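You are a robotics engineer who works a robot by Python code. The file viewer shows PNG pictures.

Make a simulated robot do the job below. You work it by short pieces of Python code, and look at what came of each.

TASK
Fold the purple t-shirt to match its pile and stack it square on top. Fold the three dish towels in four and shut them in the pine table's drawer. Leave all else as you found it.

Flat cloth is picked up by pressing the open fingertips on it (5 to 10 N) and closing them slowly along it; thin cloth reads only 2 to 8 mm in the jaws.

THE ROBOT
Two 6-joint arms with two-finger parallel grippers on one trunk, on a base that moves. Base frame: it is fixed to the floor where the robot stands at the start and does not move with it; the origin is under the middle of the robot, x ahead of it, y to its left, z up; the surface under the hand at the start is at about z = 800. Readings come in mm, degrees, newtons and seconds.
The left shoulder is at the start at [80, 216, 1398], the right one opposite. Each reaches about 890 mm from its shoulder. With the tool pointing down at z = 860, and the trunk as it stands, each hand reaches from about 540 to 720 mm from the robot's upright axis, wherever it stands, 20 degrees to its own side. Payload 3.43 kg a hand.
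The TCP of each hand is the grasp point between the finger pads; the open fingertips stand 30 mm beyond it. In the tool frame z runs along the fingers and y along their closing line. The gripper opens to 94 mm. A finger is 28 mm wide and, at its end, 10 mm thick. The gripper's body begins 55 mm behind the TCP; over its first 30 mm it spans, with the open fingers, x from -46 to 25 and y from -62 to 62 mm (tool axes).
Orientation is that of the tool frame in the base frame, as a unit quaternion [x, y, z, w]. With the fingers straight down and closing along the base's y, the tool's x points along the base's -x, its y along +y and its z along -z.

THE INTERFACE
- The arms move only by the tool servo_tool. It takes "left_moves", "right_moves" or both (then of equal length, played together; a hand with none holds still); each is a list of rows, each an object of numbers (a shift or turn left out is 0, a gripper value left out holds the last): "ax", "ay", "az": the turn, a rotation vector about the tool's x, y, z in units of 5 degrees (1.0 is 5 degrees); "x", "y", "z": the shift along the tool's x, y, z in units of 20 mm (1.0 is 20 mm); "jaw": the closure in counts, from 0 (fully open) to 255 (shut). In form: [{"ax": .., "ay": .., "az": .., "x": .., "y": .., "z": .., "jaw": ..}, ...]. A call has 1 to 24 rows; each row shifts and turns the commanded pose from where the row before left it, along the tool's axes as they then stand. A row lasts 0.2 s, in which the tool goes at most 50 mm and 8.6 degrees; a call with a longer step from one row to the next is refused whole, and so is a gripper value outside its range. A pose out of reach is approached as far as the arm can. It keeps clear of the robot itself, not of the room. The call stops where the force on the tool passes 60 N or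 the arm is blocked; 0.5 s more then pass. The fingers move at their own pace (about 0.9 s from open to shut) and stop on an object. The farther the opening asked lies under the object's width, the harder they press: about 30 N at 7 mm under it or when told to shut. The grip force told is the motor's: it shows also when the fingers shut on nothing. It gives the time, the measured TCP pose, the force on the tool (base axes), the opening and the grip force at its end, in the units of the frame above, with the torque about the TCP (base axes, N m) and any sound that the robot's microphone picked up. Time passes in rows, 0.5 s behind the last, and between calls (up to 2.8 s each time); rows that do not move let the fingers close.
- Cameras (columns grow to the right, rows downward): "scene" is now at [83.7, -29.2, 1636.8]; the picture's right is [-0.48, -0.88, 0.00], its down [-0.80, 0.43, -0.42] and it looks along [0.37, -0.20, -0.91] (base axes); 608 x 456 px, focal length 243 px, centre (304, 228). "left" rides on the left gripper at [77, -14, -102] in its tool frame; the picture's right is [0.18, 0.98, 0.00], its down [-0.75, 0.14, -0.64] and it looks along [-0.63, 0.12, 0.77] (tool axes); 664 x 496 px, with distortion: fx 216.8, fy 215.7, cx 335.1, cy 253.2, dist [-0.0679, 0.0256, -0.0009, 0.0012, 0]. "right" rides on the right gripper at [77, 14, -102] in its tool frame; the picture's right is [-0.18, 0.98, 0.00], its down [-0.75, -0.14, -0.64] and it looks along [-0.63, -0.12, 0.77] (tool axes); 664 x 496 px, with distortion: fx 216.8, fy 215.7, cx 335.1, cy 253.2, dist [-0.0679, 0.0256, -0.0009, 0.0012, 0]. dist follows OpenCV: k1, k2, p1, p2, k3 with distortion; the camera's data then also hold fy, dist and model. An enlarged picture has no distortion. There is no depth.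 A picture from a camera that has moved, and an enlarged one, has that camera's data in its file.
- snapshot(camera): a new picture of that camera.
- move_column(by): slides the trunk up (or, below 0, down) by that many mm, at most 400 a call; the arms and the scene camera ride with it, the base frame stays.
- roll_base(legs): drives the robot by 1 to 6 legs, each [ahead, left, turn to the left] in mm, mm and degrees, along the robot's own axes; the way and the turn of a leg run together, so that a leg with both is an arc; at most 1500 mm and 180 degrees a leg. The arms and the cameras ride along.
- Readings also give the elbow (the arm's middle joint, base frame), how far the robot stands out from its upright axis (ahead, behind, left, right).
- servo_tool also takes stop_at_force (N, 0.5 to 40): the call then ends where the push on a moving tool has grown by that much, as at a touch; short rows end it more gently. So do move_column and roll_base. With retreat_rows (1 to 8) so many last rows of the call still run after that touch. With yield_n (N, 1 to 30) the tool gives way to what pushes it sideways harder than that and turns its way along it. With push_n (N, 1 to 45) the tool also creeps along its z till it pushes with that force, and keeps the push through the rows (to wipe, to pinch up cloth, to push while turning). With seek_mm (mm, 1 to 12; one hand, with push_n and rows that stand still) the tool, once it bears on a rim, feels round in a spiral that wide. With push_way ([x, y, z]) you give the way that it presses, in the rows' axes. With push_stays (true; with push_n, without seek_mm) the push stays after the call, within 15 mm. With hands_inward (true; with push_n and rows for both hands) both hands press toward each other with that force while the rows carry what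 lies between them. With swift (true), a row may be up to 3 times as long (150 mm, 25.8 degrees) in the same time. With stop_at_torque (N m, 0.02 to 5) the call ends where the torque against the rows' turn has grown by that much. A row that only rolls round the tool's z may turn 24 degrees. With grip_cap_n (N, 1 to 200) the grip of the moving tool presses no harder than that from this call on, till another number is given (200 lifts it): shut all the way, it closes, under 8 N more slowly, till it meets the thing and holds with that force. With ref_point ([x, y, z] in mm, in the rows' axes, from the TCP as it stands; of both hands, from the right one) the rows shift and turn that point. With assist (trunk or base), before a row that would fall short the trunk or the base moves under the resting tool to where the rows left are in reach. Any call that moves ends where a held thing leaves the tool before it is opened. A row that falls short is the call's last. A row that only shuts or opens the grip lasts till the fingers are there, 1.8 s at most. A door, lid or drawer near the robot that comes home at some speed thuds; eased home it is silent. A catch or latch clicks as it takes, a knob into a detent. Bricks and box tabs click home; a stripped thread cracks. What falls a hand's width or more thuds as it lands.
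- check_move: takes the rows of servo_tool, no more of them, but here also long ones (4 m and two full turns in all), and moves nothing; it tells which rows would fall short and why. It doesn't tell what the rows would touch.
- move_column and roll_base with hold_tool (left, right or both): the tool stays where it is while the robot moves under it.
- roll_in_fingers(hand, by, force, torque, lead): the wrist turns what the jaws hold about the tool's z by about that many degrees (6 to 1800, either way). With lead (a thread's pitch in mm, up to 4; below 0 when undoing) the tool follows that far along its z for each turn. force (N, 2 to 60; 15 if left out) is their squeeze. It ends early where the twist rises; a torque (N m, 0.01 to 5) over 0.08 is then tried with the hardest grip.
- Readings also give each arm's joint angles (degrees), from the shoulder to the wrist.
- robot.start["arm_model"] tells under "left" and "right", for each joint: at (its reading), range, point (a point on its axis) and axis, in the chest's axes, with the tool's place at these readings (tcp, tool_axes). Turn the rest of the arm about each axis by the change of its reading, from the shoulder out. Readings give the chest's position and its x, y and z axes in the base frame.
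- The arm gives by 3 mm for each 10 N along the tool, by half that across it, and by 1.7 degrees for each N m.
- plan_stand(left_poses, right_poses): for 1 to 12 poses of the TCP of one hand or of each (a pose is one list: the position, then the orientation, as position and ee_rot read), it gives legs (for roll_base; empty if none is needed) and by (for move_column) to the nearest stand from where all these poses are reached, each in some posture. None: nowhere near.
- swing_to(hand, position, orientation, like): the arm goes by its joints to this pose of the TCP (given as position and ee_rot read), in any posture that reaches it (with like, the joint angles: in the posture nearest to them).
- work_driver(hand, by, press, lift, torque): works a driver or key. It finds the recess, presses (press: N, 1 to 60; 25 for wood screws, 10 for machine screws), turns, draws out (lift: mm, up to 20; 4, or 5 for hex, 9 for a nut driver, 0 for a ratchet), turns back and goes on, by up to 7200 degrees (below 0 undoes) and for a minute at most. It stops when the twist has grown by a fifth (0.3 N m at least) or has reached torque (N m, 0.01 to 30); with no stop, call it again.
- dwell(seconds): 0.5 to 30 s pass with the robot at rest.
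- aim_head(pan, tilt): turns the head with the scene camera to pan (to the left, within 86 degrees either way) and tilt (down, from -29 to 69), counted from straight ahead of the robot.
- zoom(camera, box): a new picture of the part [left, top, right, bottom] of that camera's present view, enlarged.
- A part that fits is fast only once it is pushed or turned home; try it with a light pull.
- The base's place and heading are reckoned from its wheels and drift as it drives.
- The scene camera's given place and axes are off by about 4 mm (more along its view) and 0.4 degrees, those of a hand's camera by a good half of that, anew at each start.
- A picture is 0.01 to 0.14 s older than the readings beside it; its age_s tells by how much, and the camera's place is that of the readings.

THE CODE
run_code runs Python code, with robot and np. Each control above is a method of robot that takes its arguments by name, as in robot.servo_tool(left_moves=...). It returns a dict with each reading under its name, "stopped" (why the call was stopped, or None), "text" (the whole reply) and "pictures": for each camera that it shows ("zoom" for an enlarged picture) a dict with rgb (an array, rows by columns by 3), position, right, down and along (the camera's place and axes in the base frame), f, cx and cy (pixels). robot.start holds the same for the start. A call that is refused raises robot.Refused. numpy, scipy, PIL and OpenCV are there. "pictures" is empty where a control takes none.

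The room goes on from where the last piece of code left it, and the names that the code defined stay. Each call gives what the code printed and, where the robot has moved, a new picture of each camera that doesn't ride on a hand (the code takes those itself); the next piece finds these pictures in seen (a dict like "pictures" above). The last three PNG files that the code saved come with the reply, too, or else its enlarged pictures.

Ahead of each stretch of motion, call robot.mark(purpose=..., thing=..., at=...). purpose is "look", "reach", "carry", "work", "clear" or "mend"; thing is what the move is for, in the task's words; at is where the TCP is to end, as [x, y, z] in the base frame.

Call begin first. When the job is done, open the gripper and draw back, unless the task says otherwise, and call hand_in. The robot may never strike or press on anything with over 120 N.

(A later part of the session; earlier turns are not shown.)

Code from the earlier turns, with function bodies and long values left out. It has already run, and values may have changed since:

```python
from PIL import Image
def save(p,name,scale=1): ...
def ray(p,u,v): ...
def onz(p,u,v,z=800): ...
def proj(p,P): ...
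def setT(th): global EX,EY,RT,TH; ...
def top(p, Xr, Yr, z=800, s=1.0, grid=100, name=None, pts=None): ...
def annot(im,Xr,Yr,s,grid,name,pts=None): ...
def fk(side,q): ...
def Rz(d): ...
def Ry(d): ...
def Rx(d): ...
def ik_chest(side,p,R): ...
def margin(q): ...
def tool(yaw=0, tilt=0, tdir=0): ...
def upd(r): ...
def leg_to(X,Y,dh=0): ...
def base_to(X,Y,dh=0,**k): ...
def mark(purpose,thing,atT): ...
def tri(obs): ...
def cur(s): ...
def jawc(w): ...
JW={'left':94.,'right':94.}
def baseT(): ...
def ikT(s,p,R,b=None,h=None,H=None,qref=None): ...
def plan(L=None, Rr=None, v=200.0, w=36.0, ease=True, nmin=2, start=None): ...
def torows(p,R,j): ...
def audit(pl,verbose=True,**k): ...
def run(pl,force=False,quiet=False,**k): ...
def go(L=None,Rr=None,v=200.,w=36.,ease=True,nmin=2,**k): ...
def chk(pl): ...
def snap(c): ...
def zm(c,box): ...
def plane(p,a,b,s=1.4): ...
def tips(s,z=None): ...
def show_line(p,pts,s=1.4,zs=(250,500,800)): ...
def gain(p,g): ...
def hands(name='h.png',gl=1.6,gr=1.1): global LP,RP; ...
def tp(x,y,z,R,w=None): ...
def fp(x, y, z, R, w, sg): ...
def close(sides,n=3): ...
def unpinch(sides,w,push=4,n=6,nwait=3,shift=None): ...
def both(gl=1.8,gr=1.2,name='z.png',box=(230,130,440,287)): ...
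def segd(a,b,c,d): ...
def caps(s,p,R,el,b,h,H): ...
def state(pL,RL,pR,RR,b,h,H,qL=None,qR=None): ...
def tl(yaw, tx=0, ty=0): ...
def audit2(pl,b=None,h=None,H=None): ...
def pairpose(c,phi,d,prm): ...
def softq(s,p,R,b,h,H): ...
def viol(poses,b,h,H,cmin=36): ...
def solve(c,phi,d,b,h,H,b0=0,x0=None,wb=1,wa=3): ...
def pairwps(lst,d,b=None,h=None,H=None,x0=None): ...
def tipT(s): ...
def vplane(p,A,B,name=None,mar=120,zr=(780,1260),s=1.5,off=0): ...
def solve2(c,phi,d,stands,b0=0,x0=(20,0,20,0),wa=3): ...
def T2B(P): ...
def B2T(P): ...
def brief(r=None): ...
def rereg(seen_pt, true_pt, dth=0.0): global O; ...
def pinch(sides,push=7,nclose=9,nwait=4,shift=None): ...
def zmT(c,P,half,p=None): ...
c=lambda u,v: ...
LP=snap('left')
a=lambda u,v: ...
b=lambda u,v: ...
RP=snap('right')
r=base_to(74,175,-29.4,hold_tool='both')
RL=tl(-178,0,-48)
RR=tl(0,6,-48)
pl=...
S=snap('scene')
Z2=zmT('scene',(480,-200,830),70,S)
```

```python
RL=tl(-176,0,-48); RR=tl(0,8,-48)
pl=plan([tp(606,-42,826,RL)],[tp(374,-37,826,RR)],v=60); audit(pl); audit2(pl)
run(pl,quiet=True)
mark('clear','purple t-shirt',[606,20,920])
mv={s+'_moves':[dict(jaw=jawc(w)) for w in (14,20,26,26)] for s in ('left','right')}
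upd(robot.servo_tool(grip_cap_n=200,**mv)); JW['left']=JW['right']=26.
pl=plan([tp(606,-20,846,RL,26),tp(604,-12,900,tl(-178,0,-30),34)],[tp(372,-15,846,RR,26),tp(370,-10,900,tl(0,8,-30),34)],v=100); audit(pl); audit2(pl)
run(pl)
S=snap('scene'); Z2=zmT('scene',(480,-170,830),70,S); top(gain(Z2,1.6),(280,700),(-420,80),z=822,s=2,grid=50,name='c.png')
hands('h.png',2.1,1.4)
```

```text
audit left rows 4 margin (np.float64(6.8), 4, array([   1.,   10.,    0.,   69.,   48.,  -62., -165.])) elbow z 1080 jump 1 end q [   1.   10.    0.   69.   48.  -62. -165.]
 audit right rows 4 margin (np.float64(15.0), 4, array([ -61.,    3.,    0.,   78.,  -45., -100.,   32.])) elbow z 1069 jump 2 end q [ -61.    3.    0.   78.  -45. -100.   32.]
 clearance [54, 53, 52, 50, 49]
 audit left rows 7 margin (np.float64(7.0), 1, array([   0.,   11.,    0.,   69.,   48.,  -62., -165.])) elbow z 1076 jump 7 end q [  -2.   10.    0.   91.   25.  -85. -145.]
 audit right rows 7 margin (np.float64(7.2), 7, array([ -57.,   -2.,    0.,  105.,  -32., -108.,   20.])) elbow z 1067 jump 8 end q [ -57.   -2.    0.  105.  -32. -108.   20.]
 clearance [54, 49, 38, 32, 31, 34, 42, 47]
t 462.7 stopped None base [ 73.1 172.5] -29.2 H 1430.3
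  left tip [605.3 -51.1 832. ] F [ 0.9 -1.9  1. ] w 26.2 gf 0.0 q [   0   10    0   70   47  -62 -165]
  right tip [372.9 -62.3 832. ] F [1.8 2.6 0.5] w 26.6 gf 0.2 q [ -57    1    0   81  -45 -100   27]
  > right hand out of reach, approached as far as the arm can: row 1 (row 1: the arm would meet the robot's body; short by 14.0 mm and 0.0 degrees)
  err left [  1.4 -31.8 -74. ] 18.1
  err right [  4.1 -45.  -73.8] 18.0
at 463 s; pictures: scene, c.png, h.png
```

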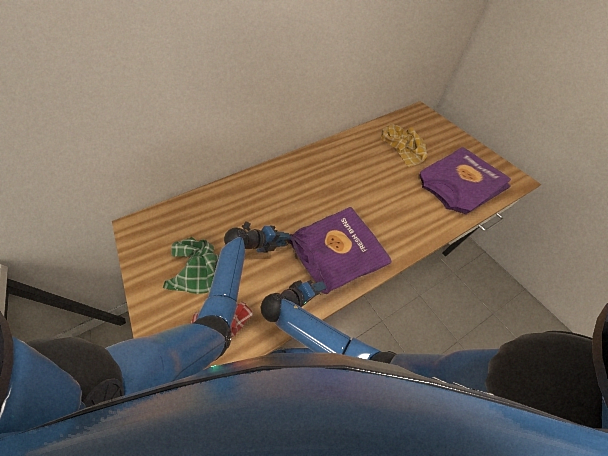

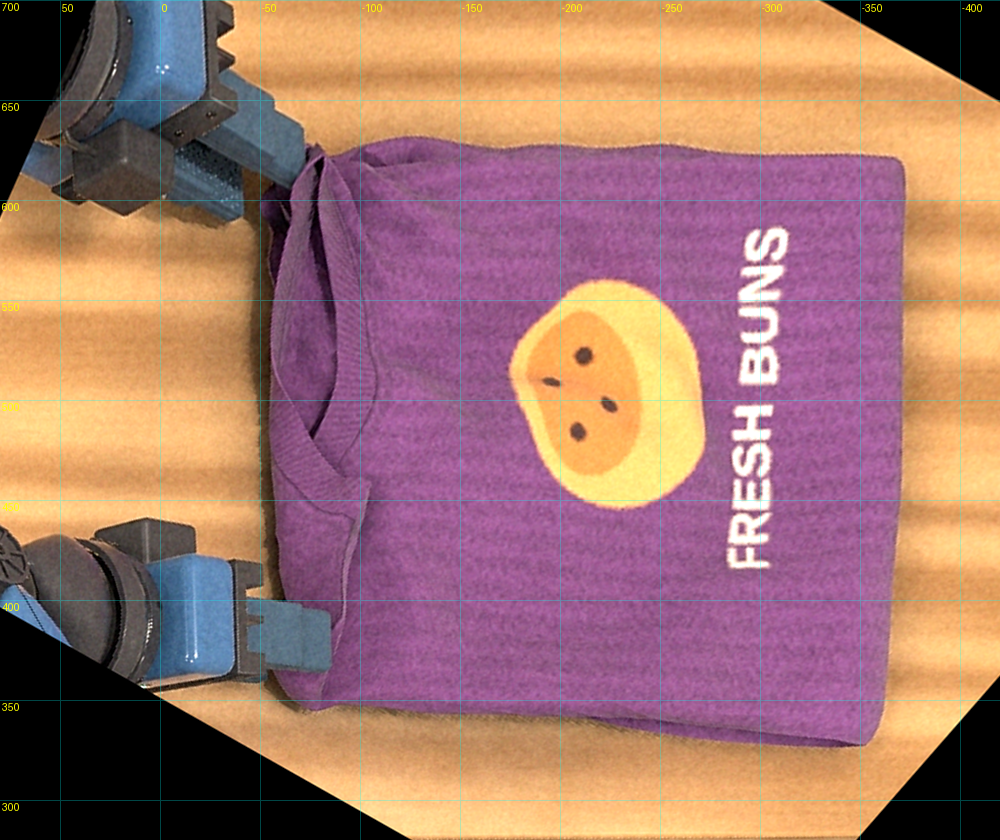

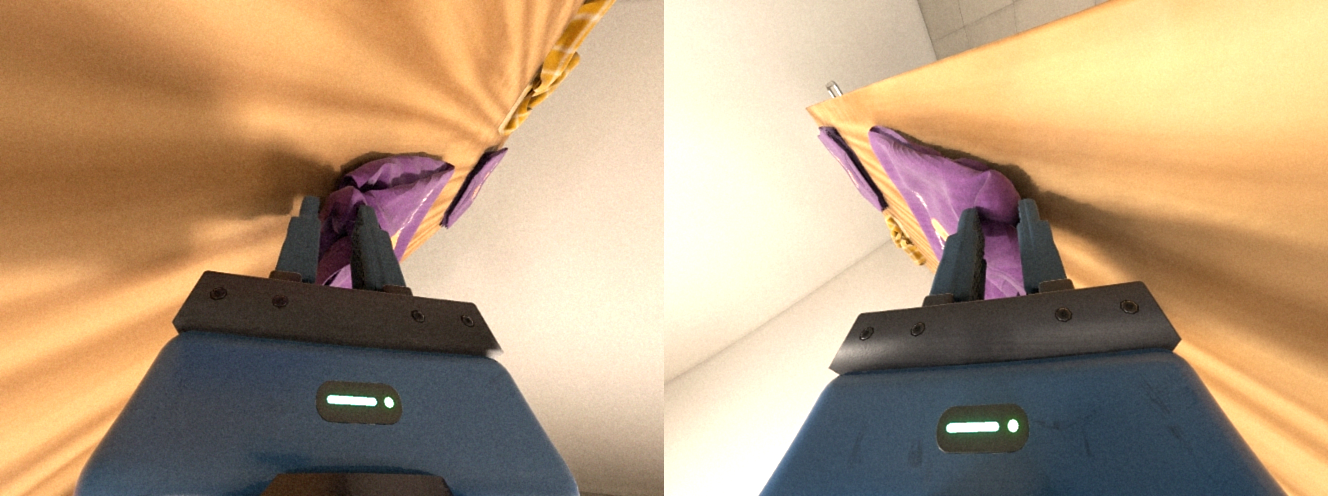

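```python
def okmove(pl,verbose=True):
    rows={s:torows(*x)[:24] for s,x in pl.items()}
    t=robot.check_move(**{s+'_moves':x for s,x in rows.items()})['text']
    if 'every row is in reach' not in t:
        print('CHECK:',t); return False
    return True
_run0=run
def run(pl,force=False,quiet=False,**k):
    if not okmove(pl) and not force: raise Exception('check_move failed')
    r=_run0(pl,force=force,quiet=quiet,**k)
    if quiet and (r['stopped'] or 'out of reach' in r['text']): brief(r)
    return r
r=base_to(70,240,-29.2); brief(r)
hands('h.png',2.1,1.4)
S=snap('scene'); Z2=zmT('scene',(490,-80,840),48,S); save(gain(Z2,1.7),'c.png',1.5)
Z1=zmT('right',(430,-85,850),70,RP); Z3=zmT('left',(570,-80,850),70,LP)
Image.fromarray(np.hstack([gain(Z3,2.4)['rgb'],gain(Z1,1.6)['rgb']])).save('b.png')
```

```text
t 464.9 stopped None base [ 72.5 239. ] -29.5 H 1430.3
  left tip [602.6  16.1 832.1] F [ 0.6 -1.9  1.1] w 26.2 gf 0.0 q [   0   10    0   70   47  -62 -165]
  right tip [370.1   6.  831.8] F [3.5 2.3 0.6] w 26.6 gf 0.0 q [ -57    1    0   81  -45 -100   28]
at 465 s; pictures: scene, h.png, c.png, b.png
```

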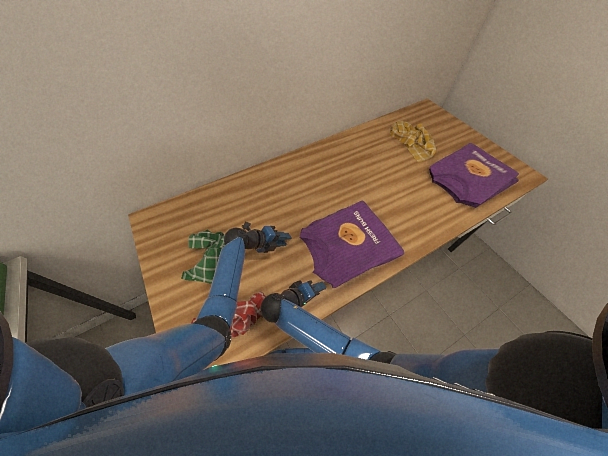

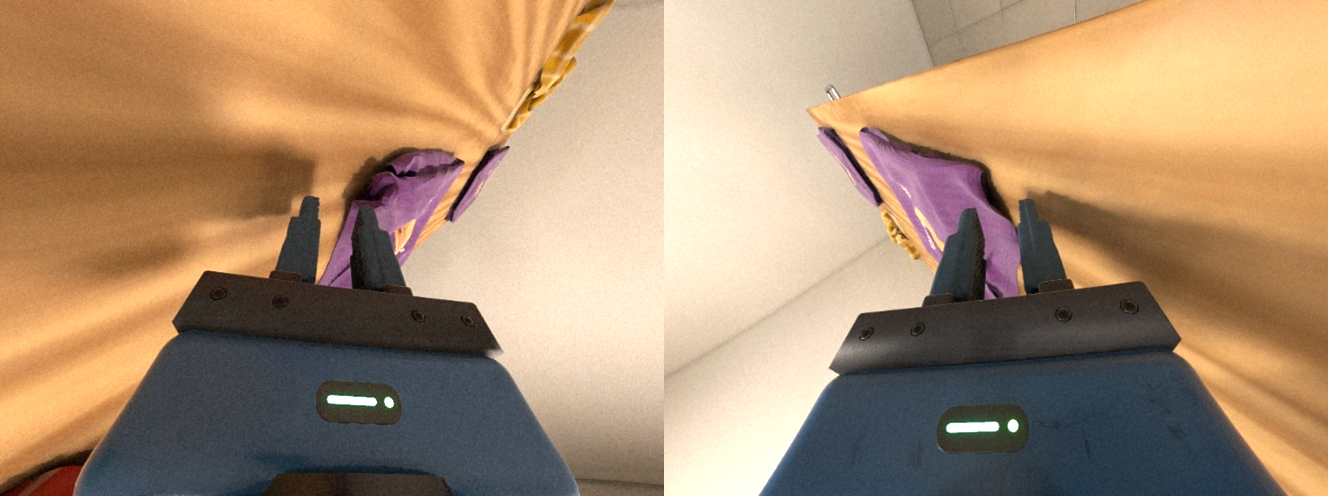

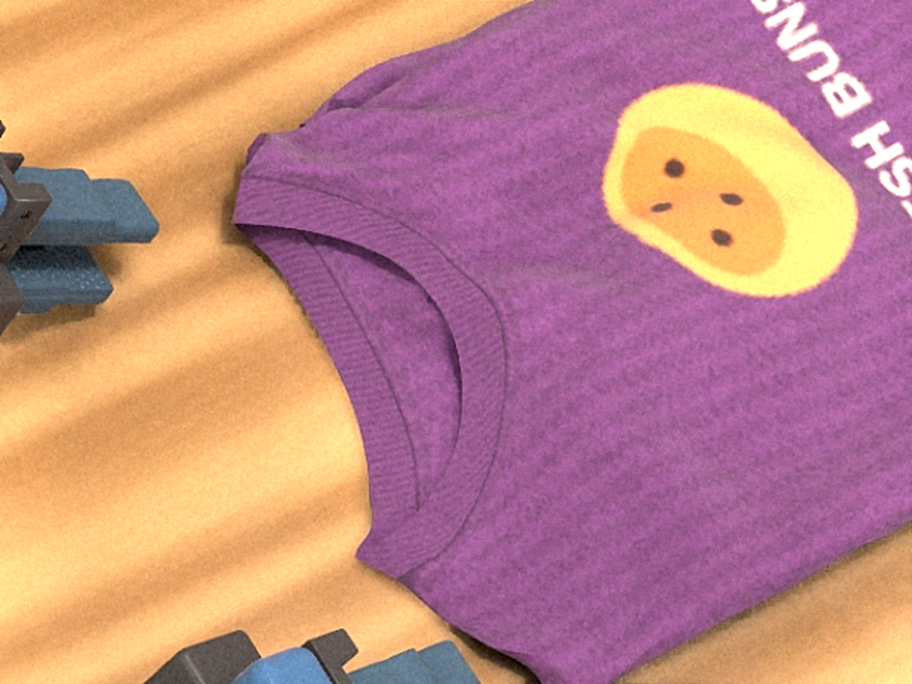

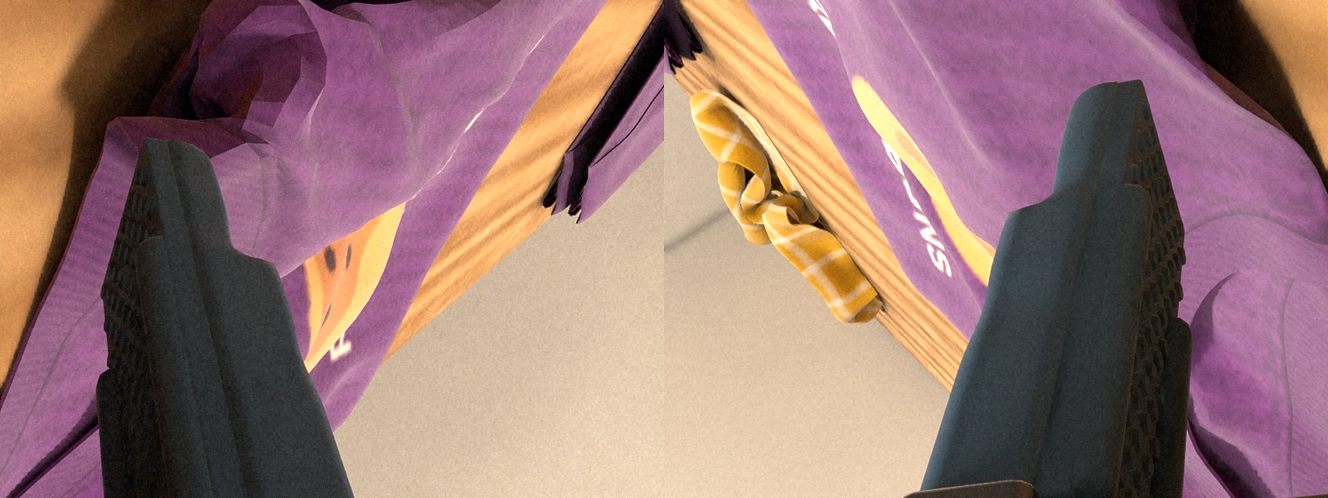

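```python
Z2=zmT('scene',(480,-190,820),68,S); top(gain(Z2,1.6),(280,700),(-420,60),z=820,s=2,grid=50,name='a.png')
Z4=zmT('scene',(480,-930,830),58,S); top(gain(Z4,1.7),(260,680),(-1170,-690),z=830,s=2,grid=50,name='b.png')
top(gain(S,1.3),(200,1150),(-1300,600),z=800,s=0.6,grid=100,name='c.png')
```

```text
at 465 s; pictures: a.png, b.png, c.png
```

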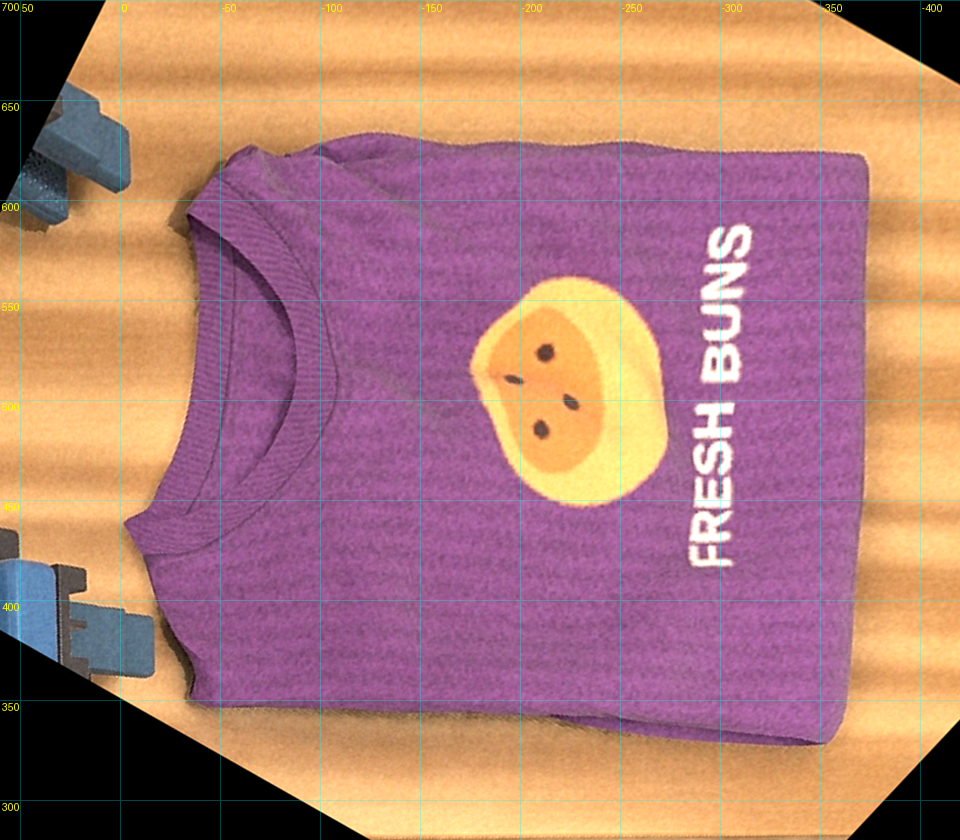

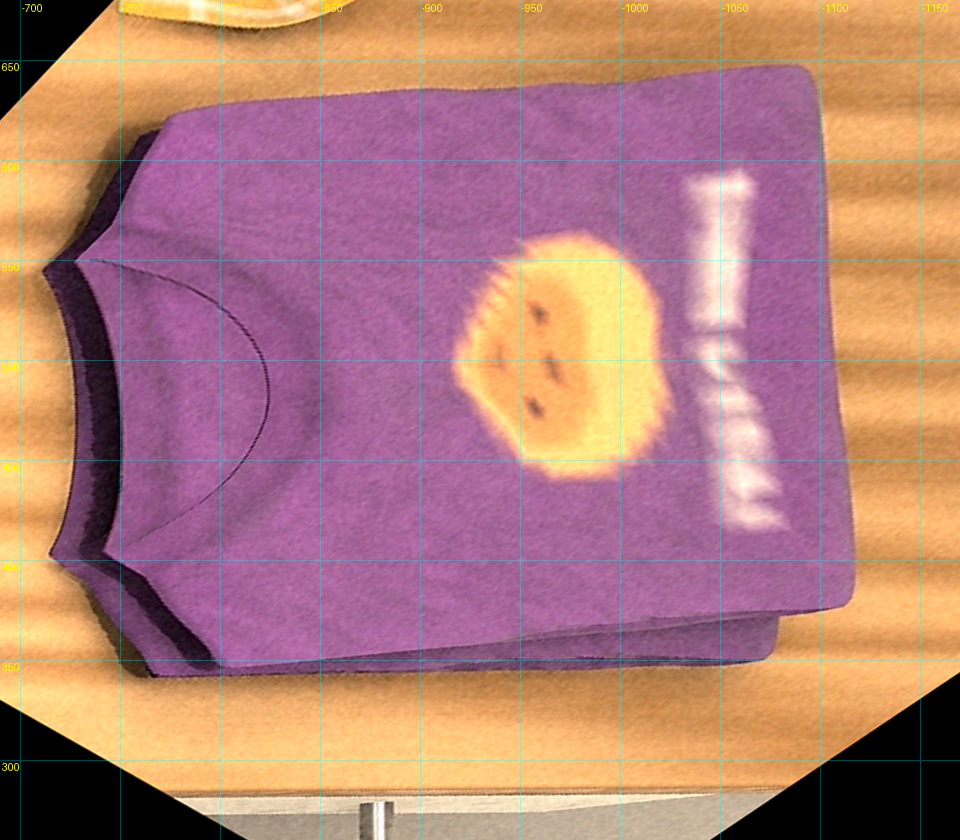

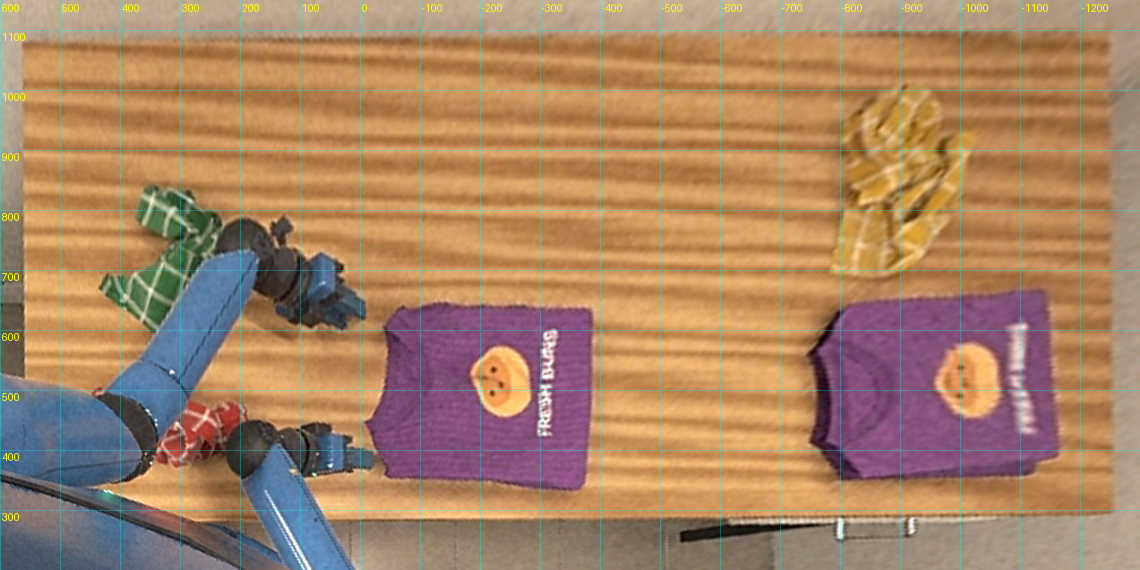

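```python
RL=tl(-183,3,6); RR=tl(-3,6,6)
pl=plan([tp(602,14,862,tl(-177,0,-40),30),tp(601,-5,900,tl(-180,2,-18),40),tp(600,-10,910,RL,48)],[tp(372,4,862,tl(0,8,-40),30),tp(366,-10,900,tl(-1,7,-18),40),tp(360,-10,905,RR,48)],v=130,w=40); audit(pl); audit2(pl); print(okmove(pl))
```

```text
audit left rows 9 margin (np.float64(7.1), 0, array([   1.,   10.,    0.,   70.,   48.,  -62., -165.])) elbow z 1080 jump 8 end q [ -22.   32.    0.   65.   -6. -100. -133.]
 audit right rows 9 margin (np.float64(10.6), 9, array([ -21.,   -7.,    0.,  117.,    7., -104.,   -4.])) elbow z 1066 jump 9 end q [ -21.   -7.    0.  117.    7. -104.   -4.]
 clearance [57, 56, 61, 69, 79, 88, 94, 100, 105, 107]
True
at 465 s; pictures: scene
```

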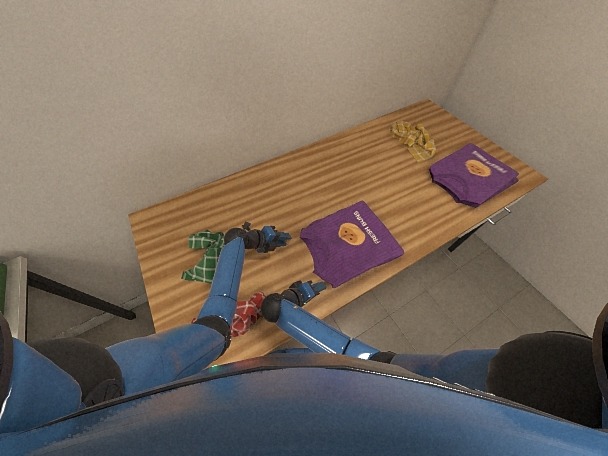

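```python
mark('reach','purple t-shirt',[598,-352,845])
run(pl,quiet=True)
r=base_to(68,-90,-29.5); brief(r)
hands('h.png',2.0,1.4)
top(gain(LP,2.2),(460,680),(-430,-200),z=815,s=3.4,grid=50,name='a.png')
top(gain(RP,1.5),(280,500),(-430,-200),z=815,s=3.4,grid=50,name='b.png')
```

```text
t 470.1 stopped None base [ 63.2 -97.6] -29.5 H 1430.4
  left tip [ 591.8 -345.1  910.1] F [ 1.4  0.5 -0.9] w 46.5 gf 0.1 q [ -22   32    0   64   -6  -99 -133]
  right tip [ 351.6 -345.   905.1] F [ 0.  -1.4  2.6] w 46.5 gf 0.0 q [ -20   -7    0  116    7 -104   -5]
at 470 s; pictures: scene, h.png, a.png, b.png
```

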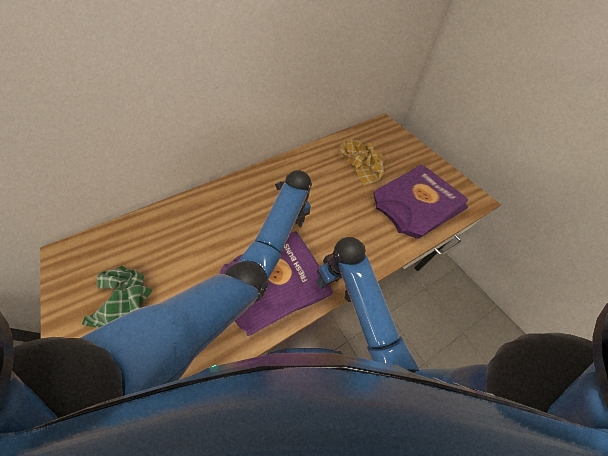

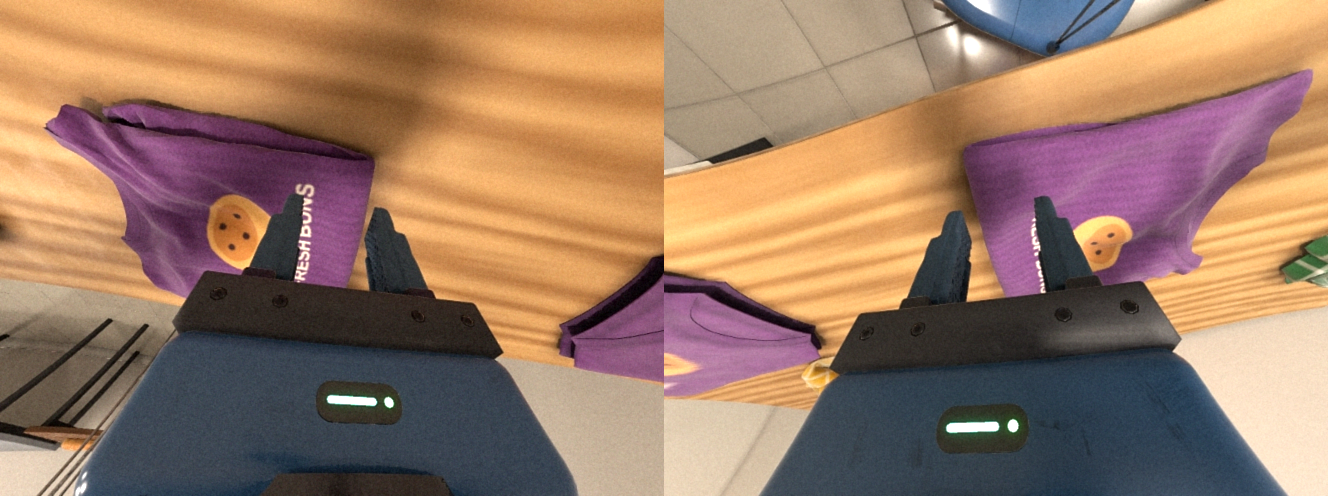

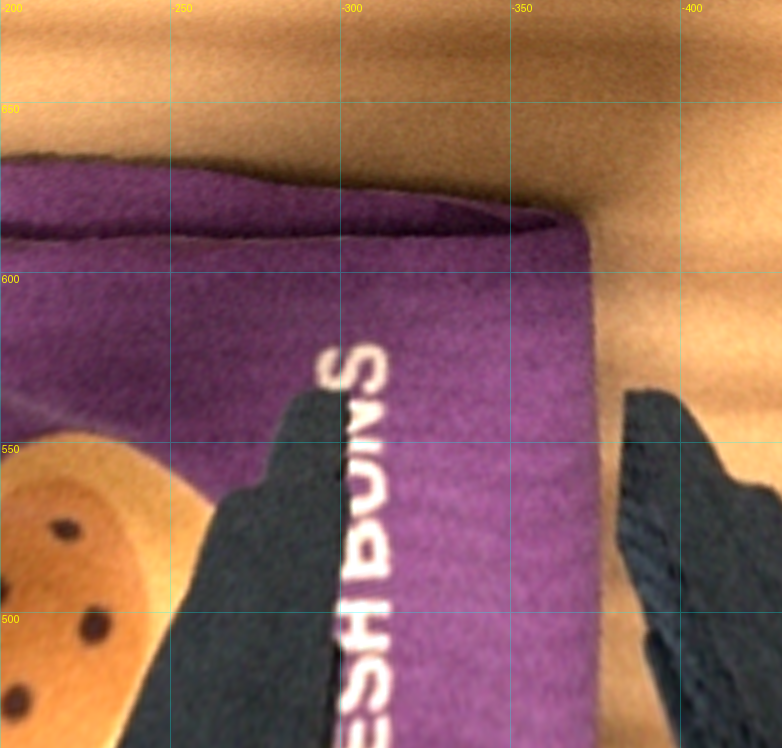

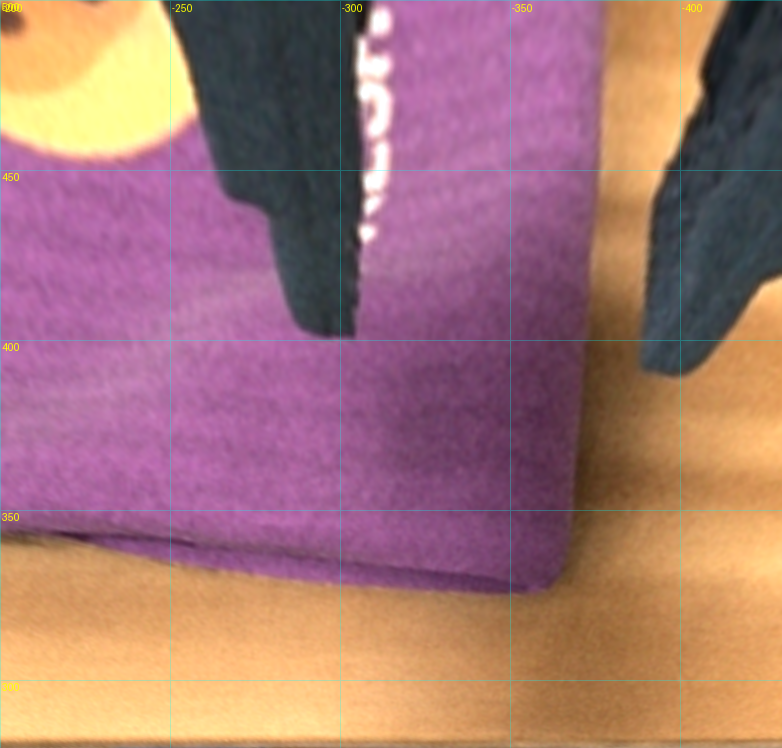

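```python
RL=tl(-181,5,6); RR=tl(-3,3,6)
pl=plan([tp(594,-353,860,RL,48),tp(594,-353,816,RL,48)],[tp(353,-347,860,RR,48),tp(353,-347,816,RR,48)],v=110); audit(pl); audit2(pl)
run(pl,quiet=True)
both(2.2,1.5,'a.png')
pinch(['left','right'],push=6,nclose=9)
both(2.2,1.5,'b.png')
```

```text
audit left rows 6 margin (np.float64(15.2), 0, array([ -21.,   32.,    0.,   65.,   -6., -100., -133.])) elbow z 1141 jump 6 end q [ -22.   36.    0.   40.   -8.  -78. -127.]
 audit right rows 6 margin (np.float64(10.7), 0, array([ -21.,   -7.,    0.,  117.,    7., -104.,   -4.])) elbow z 1066 jump 4 end q [-21.  -6.   0. 100.   6. -92.  -5.]
 clearance [107, 103, 97, 92, 93, 95, 97]
t 478.2 stopped None base [ 63.2 -97.6] -29.5 H 1430.3
  left tip [ 595.4 -355.8  810.7] F [0.  0.4 6.9] w 8.0 gf 27.2 q [ -23   38    0   36   -8  -75 -127]
  right tip [ 353.3 -348.9  808.7] F [-2.  -3.1  4.8] w 8.8 gf 18.2 q [-20  -6   0  98   7 -90  -6]
at 479 s; pictures: scene, a.png, b.png
```

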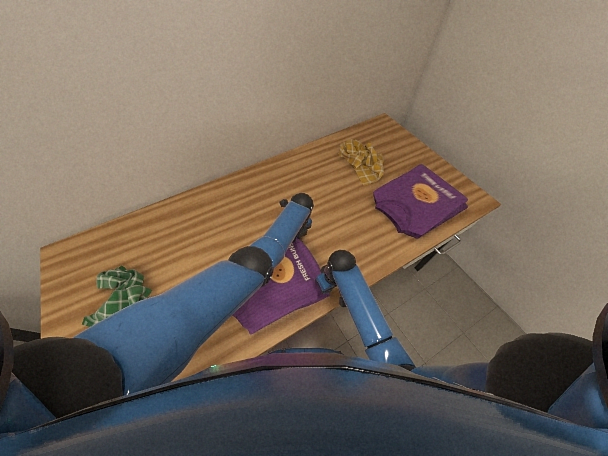

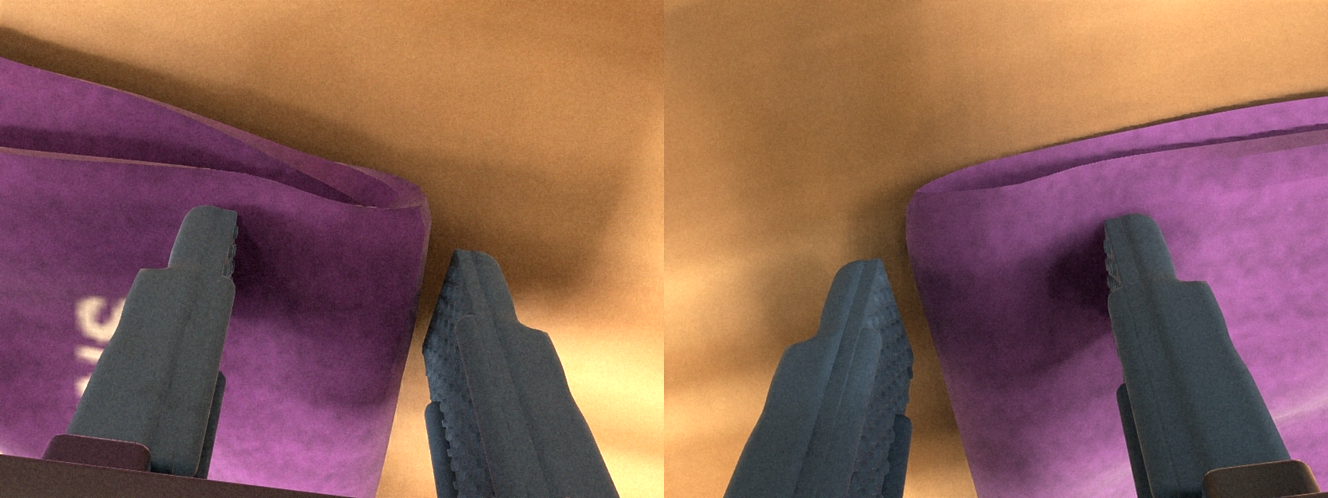

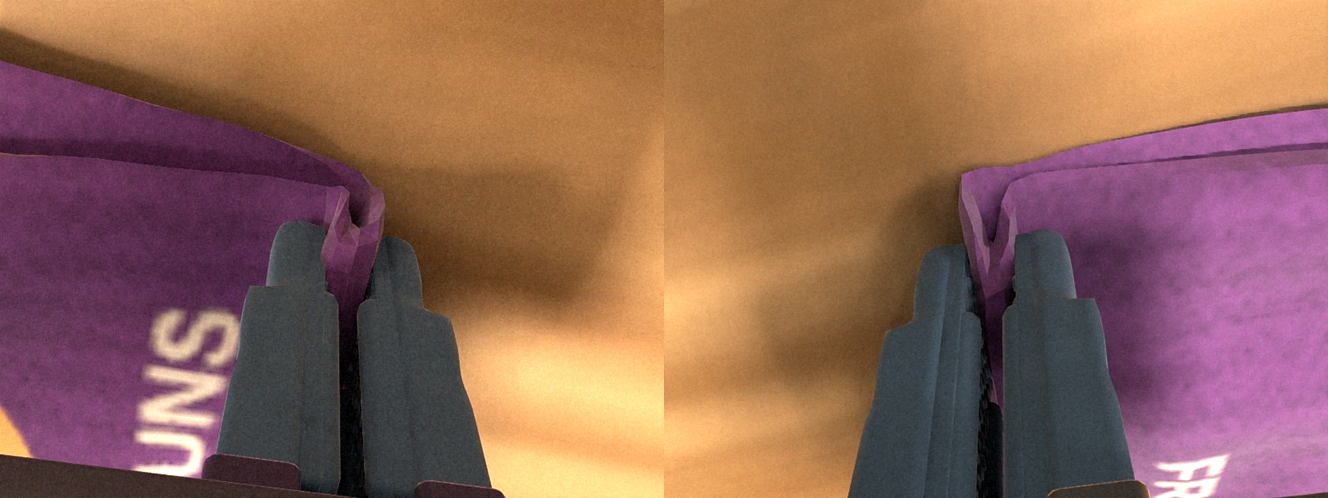

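```python
RL=tl(-176,10,8); RR=tl(2,3,10)
pl=plan([tp(596,-358,835,tl(-180,7,7)),tp(598,-372,856,RL)],[tp(354,-356,835,tl(-1,3,8)),tp(357,-388,856,RR)],v=60); audit(pl); audit2(pl)
mark('carry','purple t-shirt',[627,-1085,875])
run(pl)
hands('h.png',2.0,1.4)
```

```text
audit left rows 7 margin (np.float64(16.7), 0, array([ -23.,   38.,    0.,   37.,   -8.,  -76., -127.])) elbow z 1156 jump 3 end q [ -26.   36.    0.   46.  -13.  -84. -119.]
 audit right rows 7 margin (np.float64(14.6), 7, array([ -11.,   -3.,    0.,  104.,   11., -100.,  -18.])) elbow z 1066 jump 3 end q [ -11.   -3.    0.  104.   11. -100.  -18.]
 clearance [100, 99, 97, 96, 96, 97, 99, 100]
t 480.9 stopped None base [ 63.2 -97.7] -29.5 H 1430.3
  left tip [ 597.5 -371.2  852.5] F [ 0.6  1.1 -1.5] w 7.3 gf 24.7 q [ -26   37    0   45  -13  -83 -119]
  right tip [ 357.4 -387.8  853.6] F [ 0.6 -0.5  0.1] w 7.7 gf 15.4 q [ -11   -3    0  103   10 -101  -18]
  err left [-0.5  0.5 -3.6] 0.5
  err right [ 0.6  0.3 -2.4] 0.7
at 481 s; pictures: scene, h.png
```

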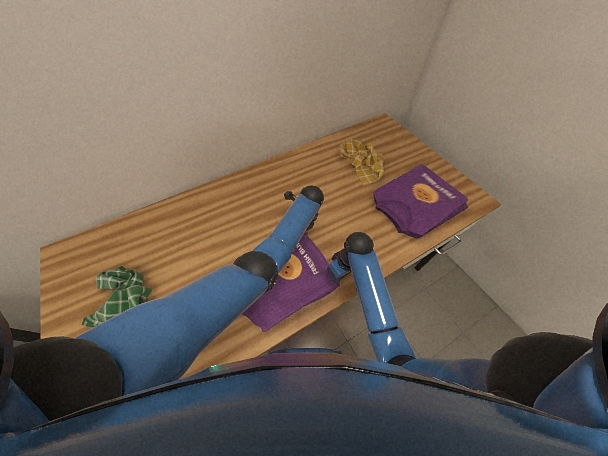

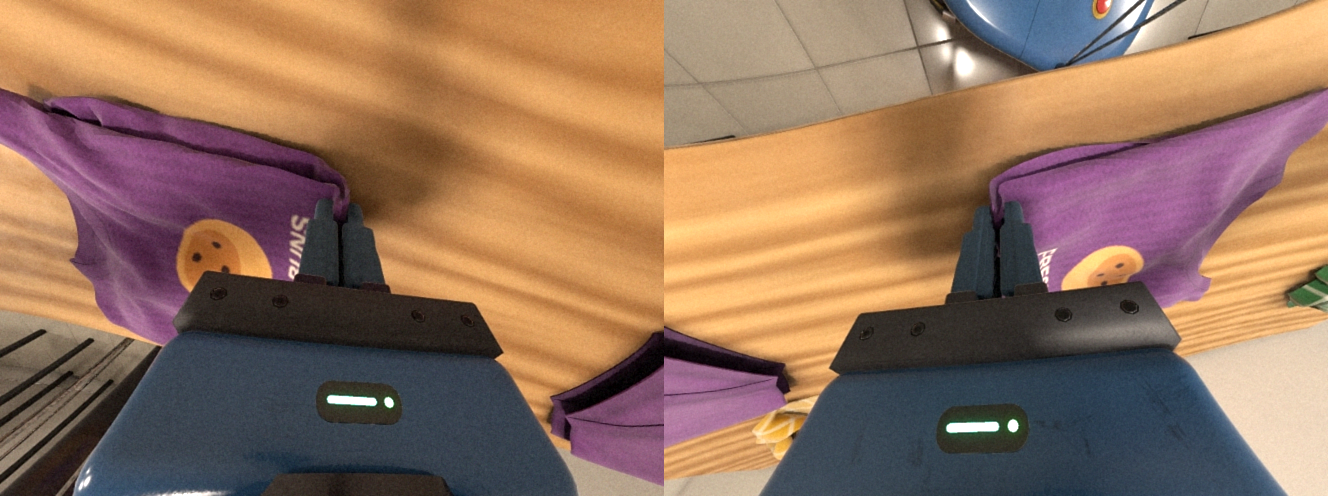

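```python
r=base_to(78,-700,-29.5); brief(r)
hands('h.png',2.0,1.4)
S=snap('scene'); top(gain(S,1.5),(200,800),(-1300,-500),z=832,s=1.3,grid=50,name='a.png')
```

```text
t 484.6 stopped None base [  73.7 -712.9] -29.2 H 1430.4
  left tip [ 610.6 -983.1  852.5] F [ 0.3  0.7 -1.5] w 7.3 gf 24.7 q [ -26   37    0   44  -13  -83 -119]
  right tip [  370.6 -1001.8   854.3] F [-0.4 -0.5  0.2] w 7.7 gf 15.7 q [ -11   -3    0  103   10 -100  -18]
at 485 s; pictures: scene, h.png, a.png
```

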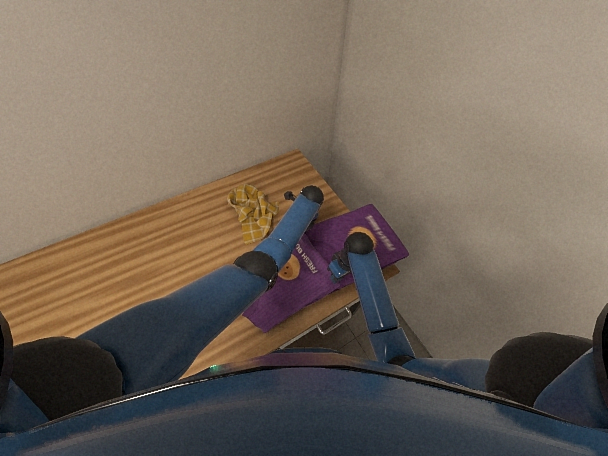

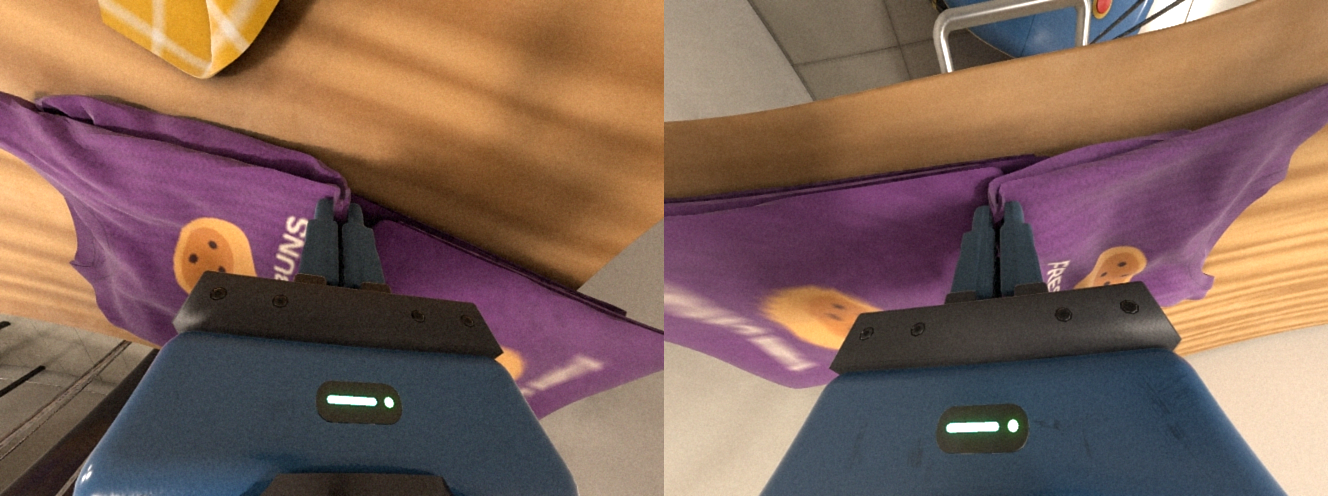

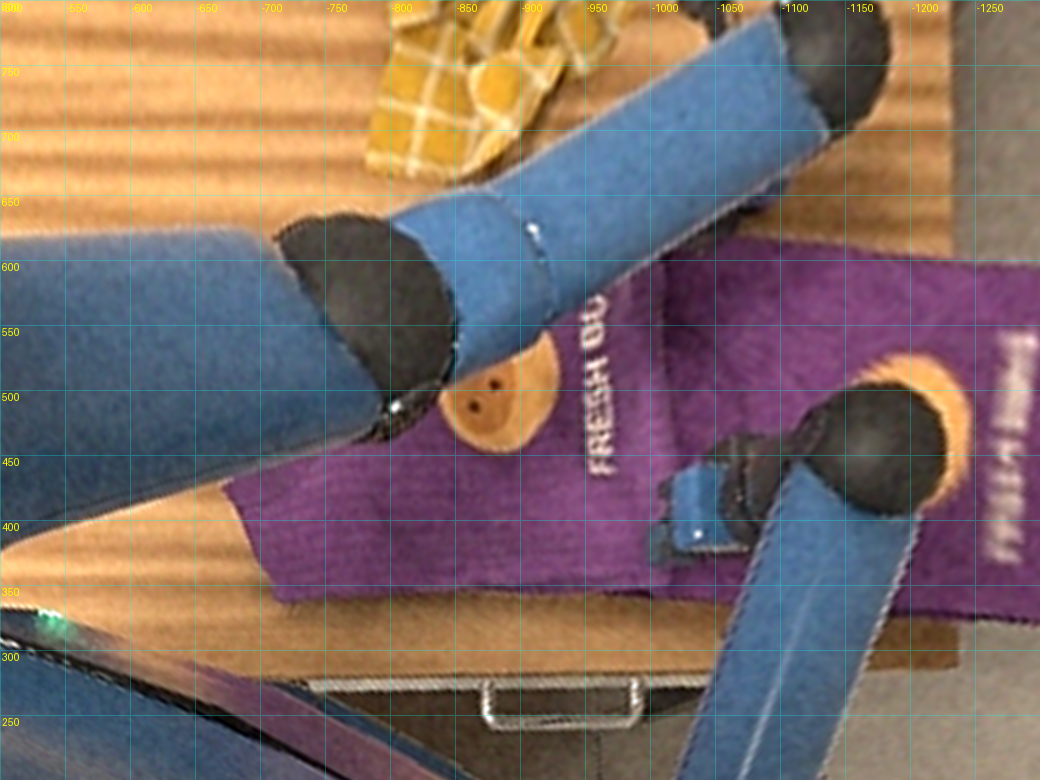

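```python
Z4=zmT('scene',(480,-1130,830),70,S); top(gain(Z4,1.7),(240,700),(-1400,-900),z=830,s=2,grid=50,name='a.png')
both(2.4,1.7,'b.png',box=(230,120,490,315))
save(gain(S,1.4),'c.png',1.8)
print(r['text'][-600:])
```

```text
4.0]
right_position: [-109.1, -1061.3, 883.8]
right_ee_rot: [0.197, 0.976, 0.079, 0.041]
right_ft_force: [-0.6, -0.3, 0.2]
right_torque: [0.02, -0.13, -0.03]
right_grip_width: 7.7
right_finger_force: 15.7
right_joint angles: [-11.2, -3.0, 0.0, 103.0, 10.4, -100.5, -18.1]
right_elbow: [-367.0, -874.0, 1067.0]
trunk travel left (down, up): [-762.0, 78.0]
robot x, y, heading: [-253.4, -670.1, -54.1]
stands out: [670.0, 400.0, 340.0, 350.0]
chest position: [-251.5, -668.5, 1430.4]
chest axes: [[0.5876, -0.8092, 0.0007], [0.8092, 0.5876, -0.0014], [0.0008, 0.0014, 1.0]]
head pan, tilt: [-0.1, 58.0]
at 485 s; pictures: a.png, b.png, c.png
```

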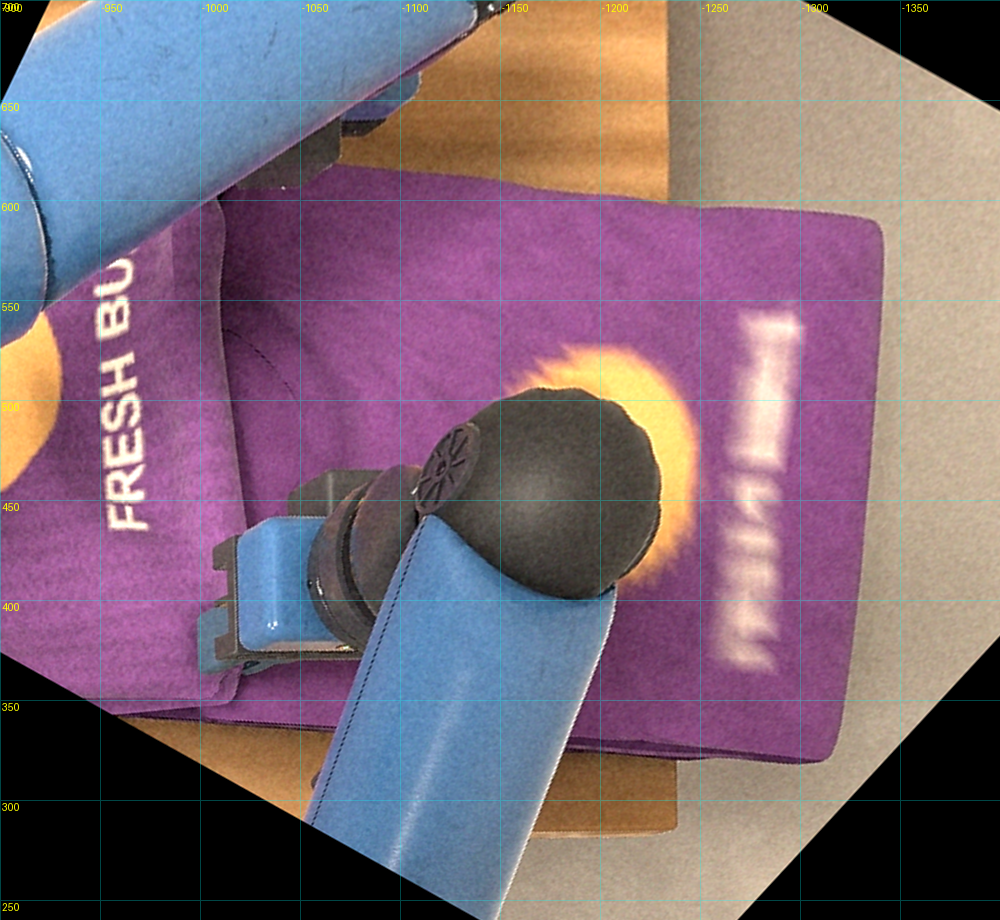

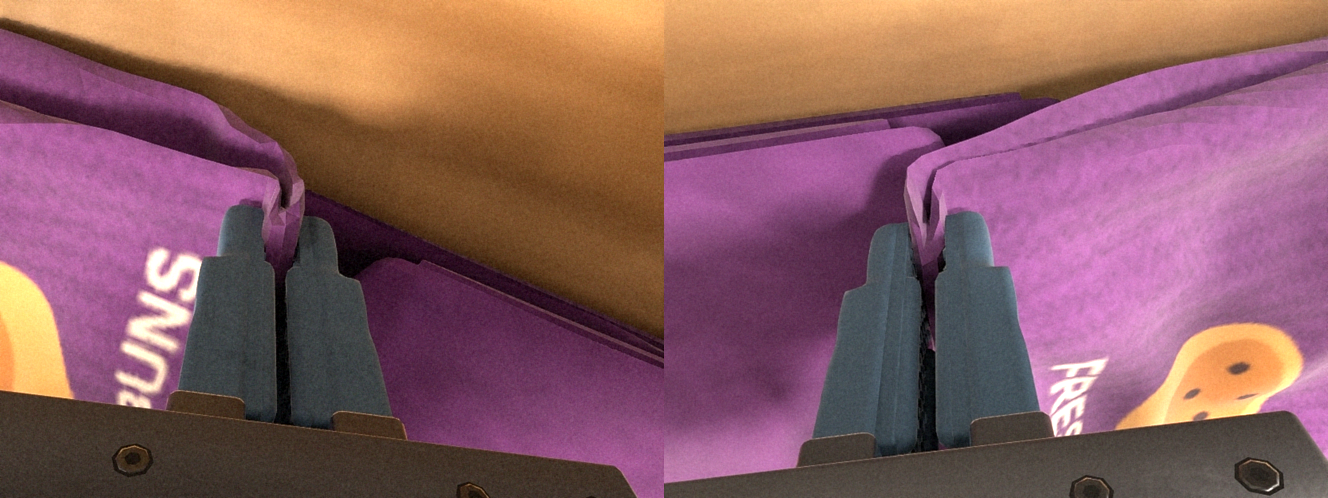

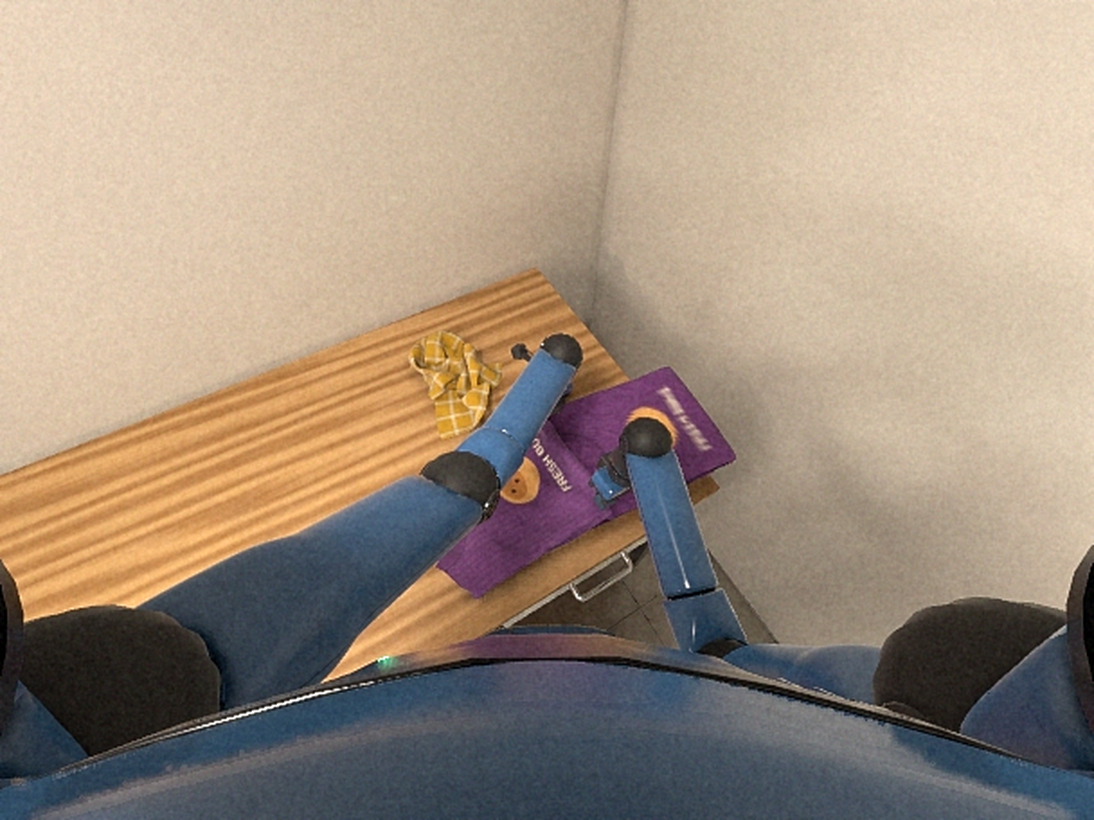

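```python
def pilepic(name='a.png',z=830,P=(470,-1160,830),half=75,Yr=(-1400,-880)):
    global S
    S=snap('scene'); Z=zmT('scene',P,half,S); top(gain(Z,1.7),(240,700),Yr,z=z,s=1.8,grid=50,name=name)
mark('mend','purple t-shirt',[605,-990,935])
RL=tl(-180,12,2); RR=tl(-2,5,4)
pl=plan([tp(608,-980,885,tl(-178,11,5)),tp(604,-990,912,RL)],[tp(368,-996,885,tl(0,4,7)),tp(363,-992,912,RR)],v=50); audit(pl); audit2(pl)
run(pl)
hands('h.png',2.2,1.6); pilepic()
```

```text
audit left rows 8 margin (np.float64(22.5), 8, array([ -26.,   30.,    0.,   68.,  -11.,  -93., -126.])) elbow z 1135 jump 5 end q [ -26.   30.    0.   68.  -11.  -93. -126.]
 audit right rows 8 margin (np.float64(8.1), 8, array([ -17.,   -5.,    0.,  116.,    5., -107.,   -9.])) elbow z 1066 jump 2 end q [ -17.   -5.    0.  116.    5. -107.   -9.]
 clearance [98, 98, 97, 97, 96, 95, 93, 90, 89]
t 487.6 stopped None base [  75.6 -712.3] -29.2 H 1430.3
  left tip [ 603.7 -991.2  911.9] F [ 1.3  0.2 -1.5] w 7.3 gf 24.9 q [ -26   30    0   68  -11  -93 -126]
  right tip [ 363.  -994.   911.5] F [ 0.6 -0.5 -1.4] w 7.7 gf 15.5 q [ -16   -6    0  117    5 -107  -10]
  err left [-0.2 -1.3 -0. ] 0.3
  err right [ 0.1 -2.1 -0.5] 0.3
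at 489 s; pictures: scene, h.png, a.png
```

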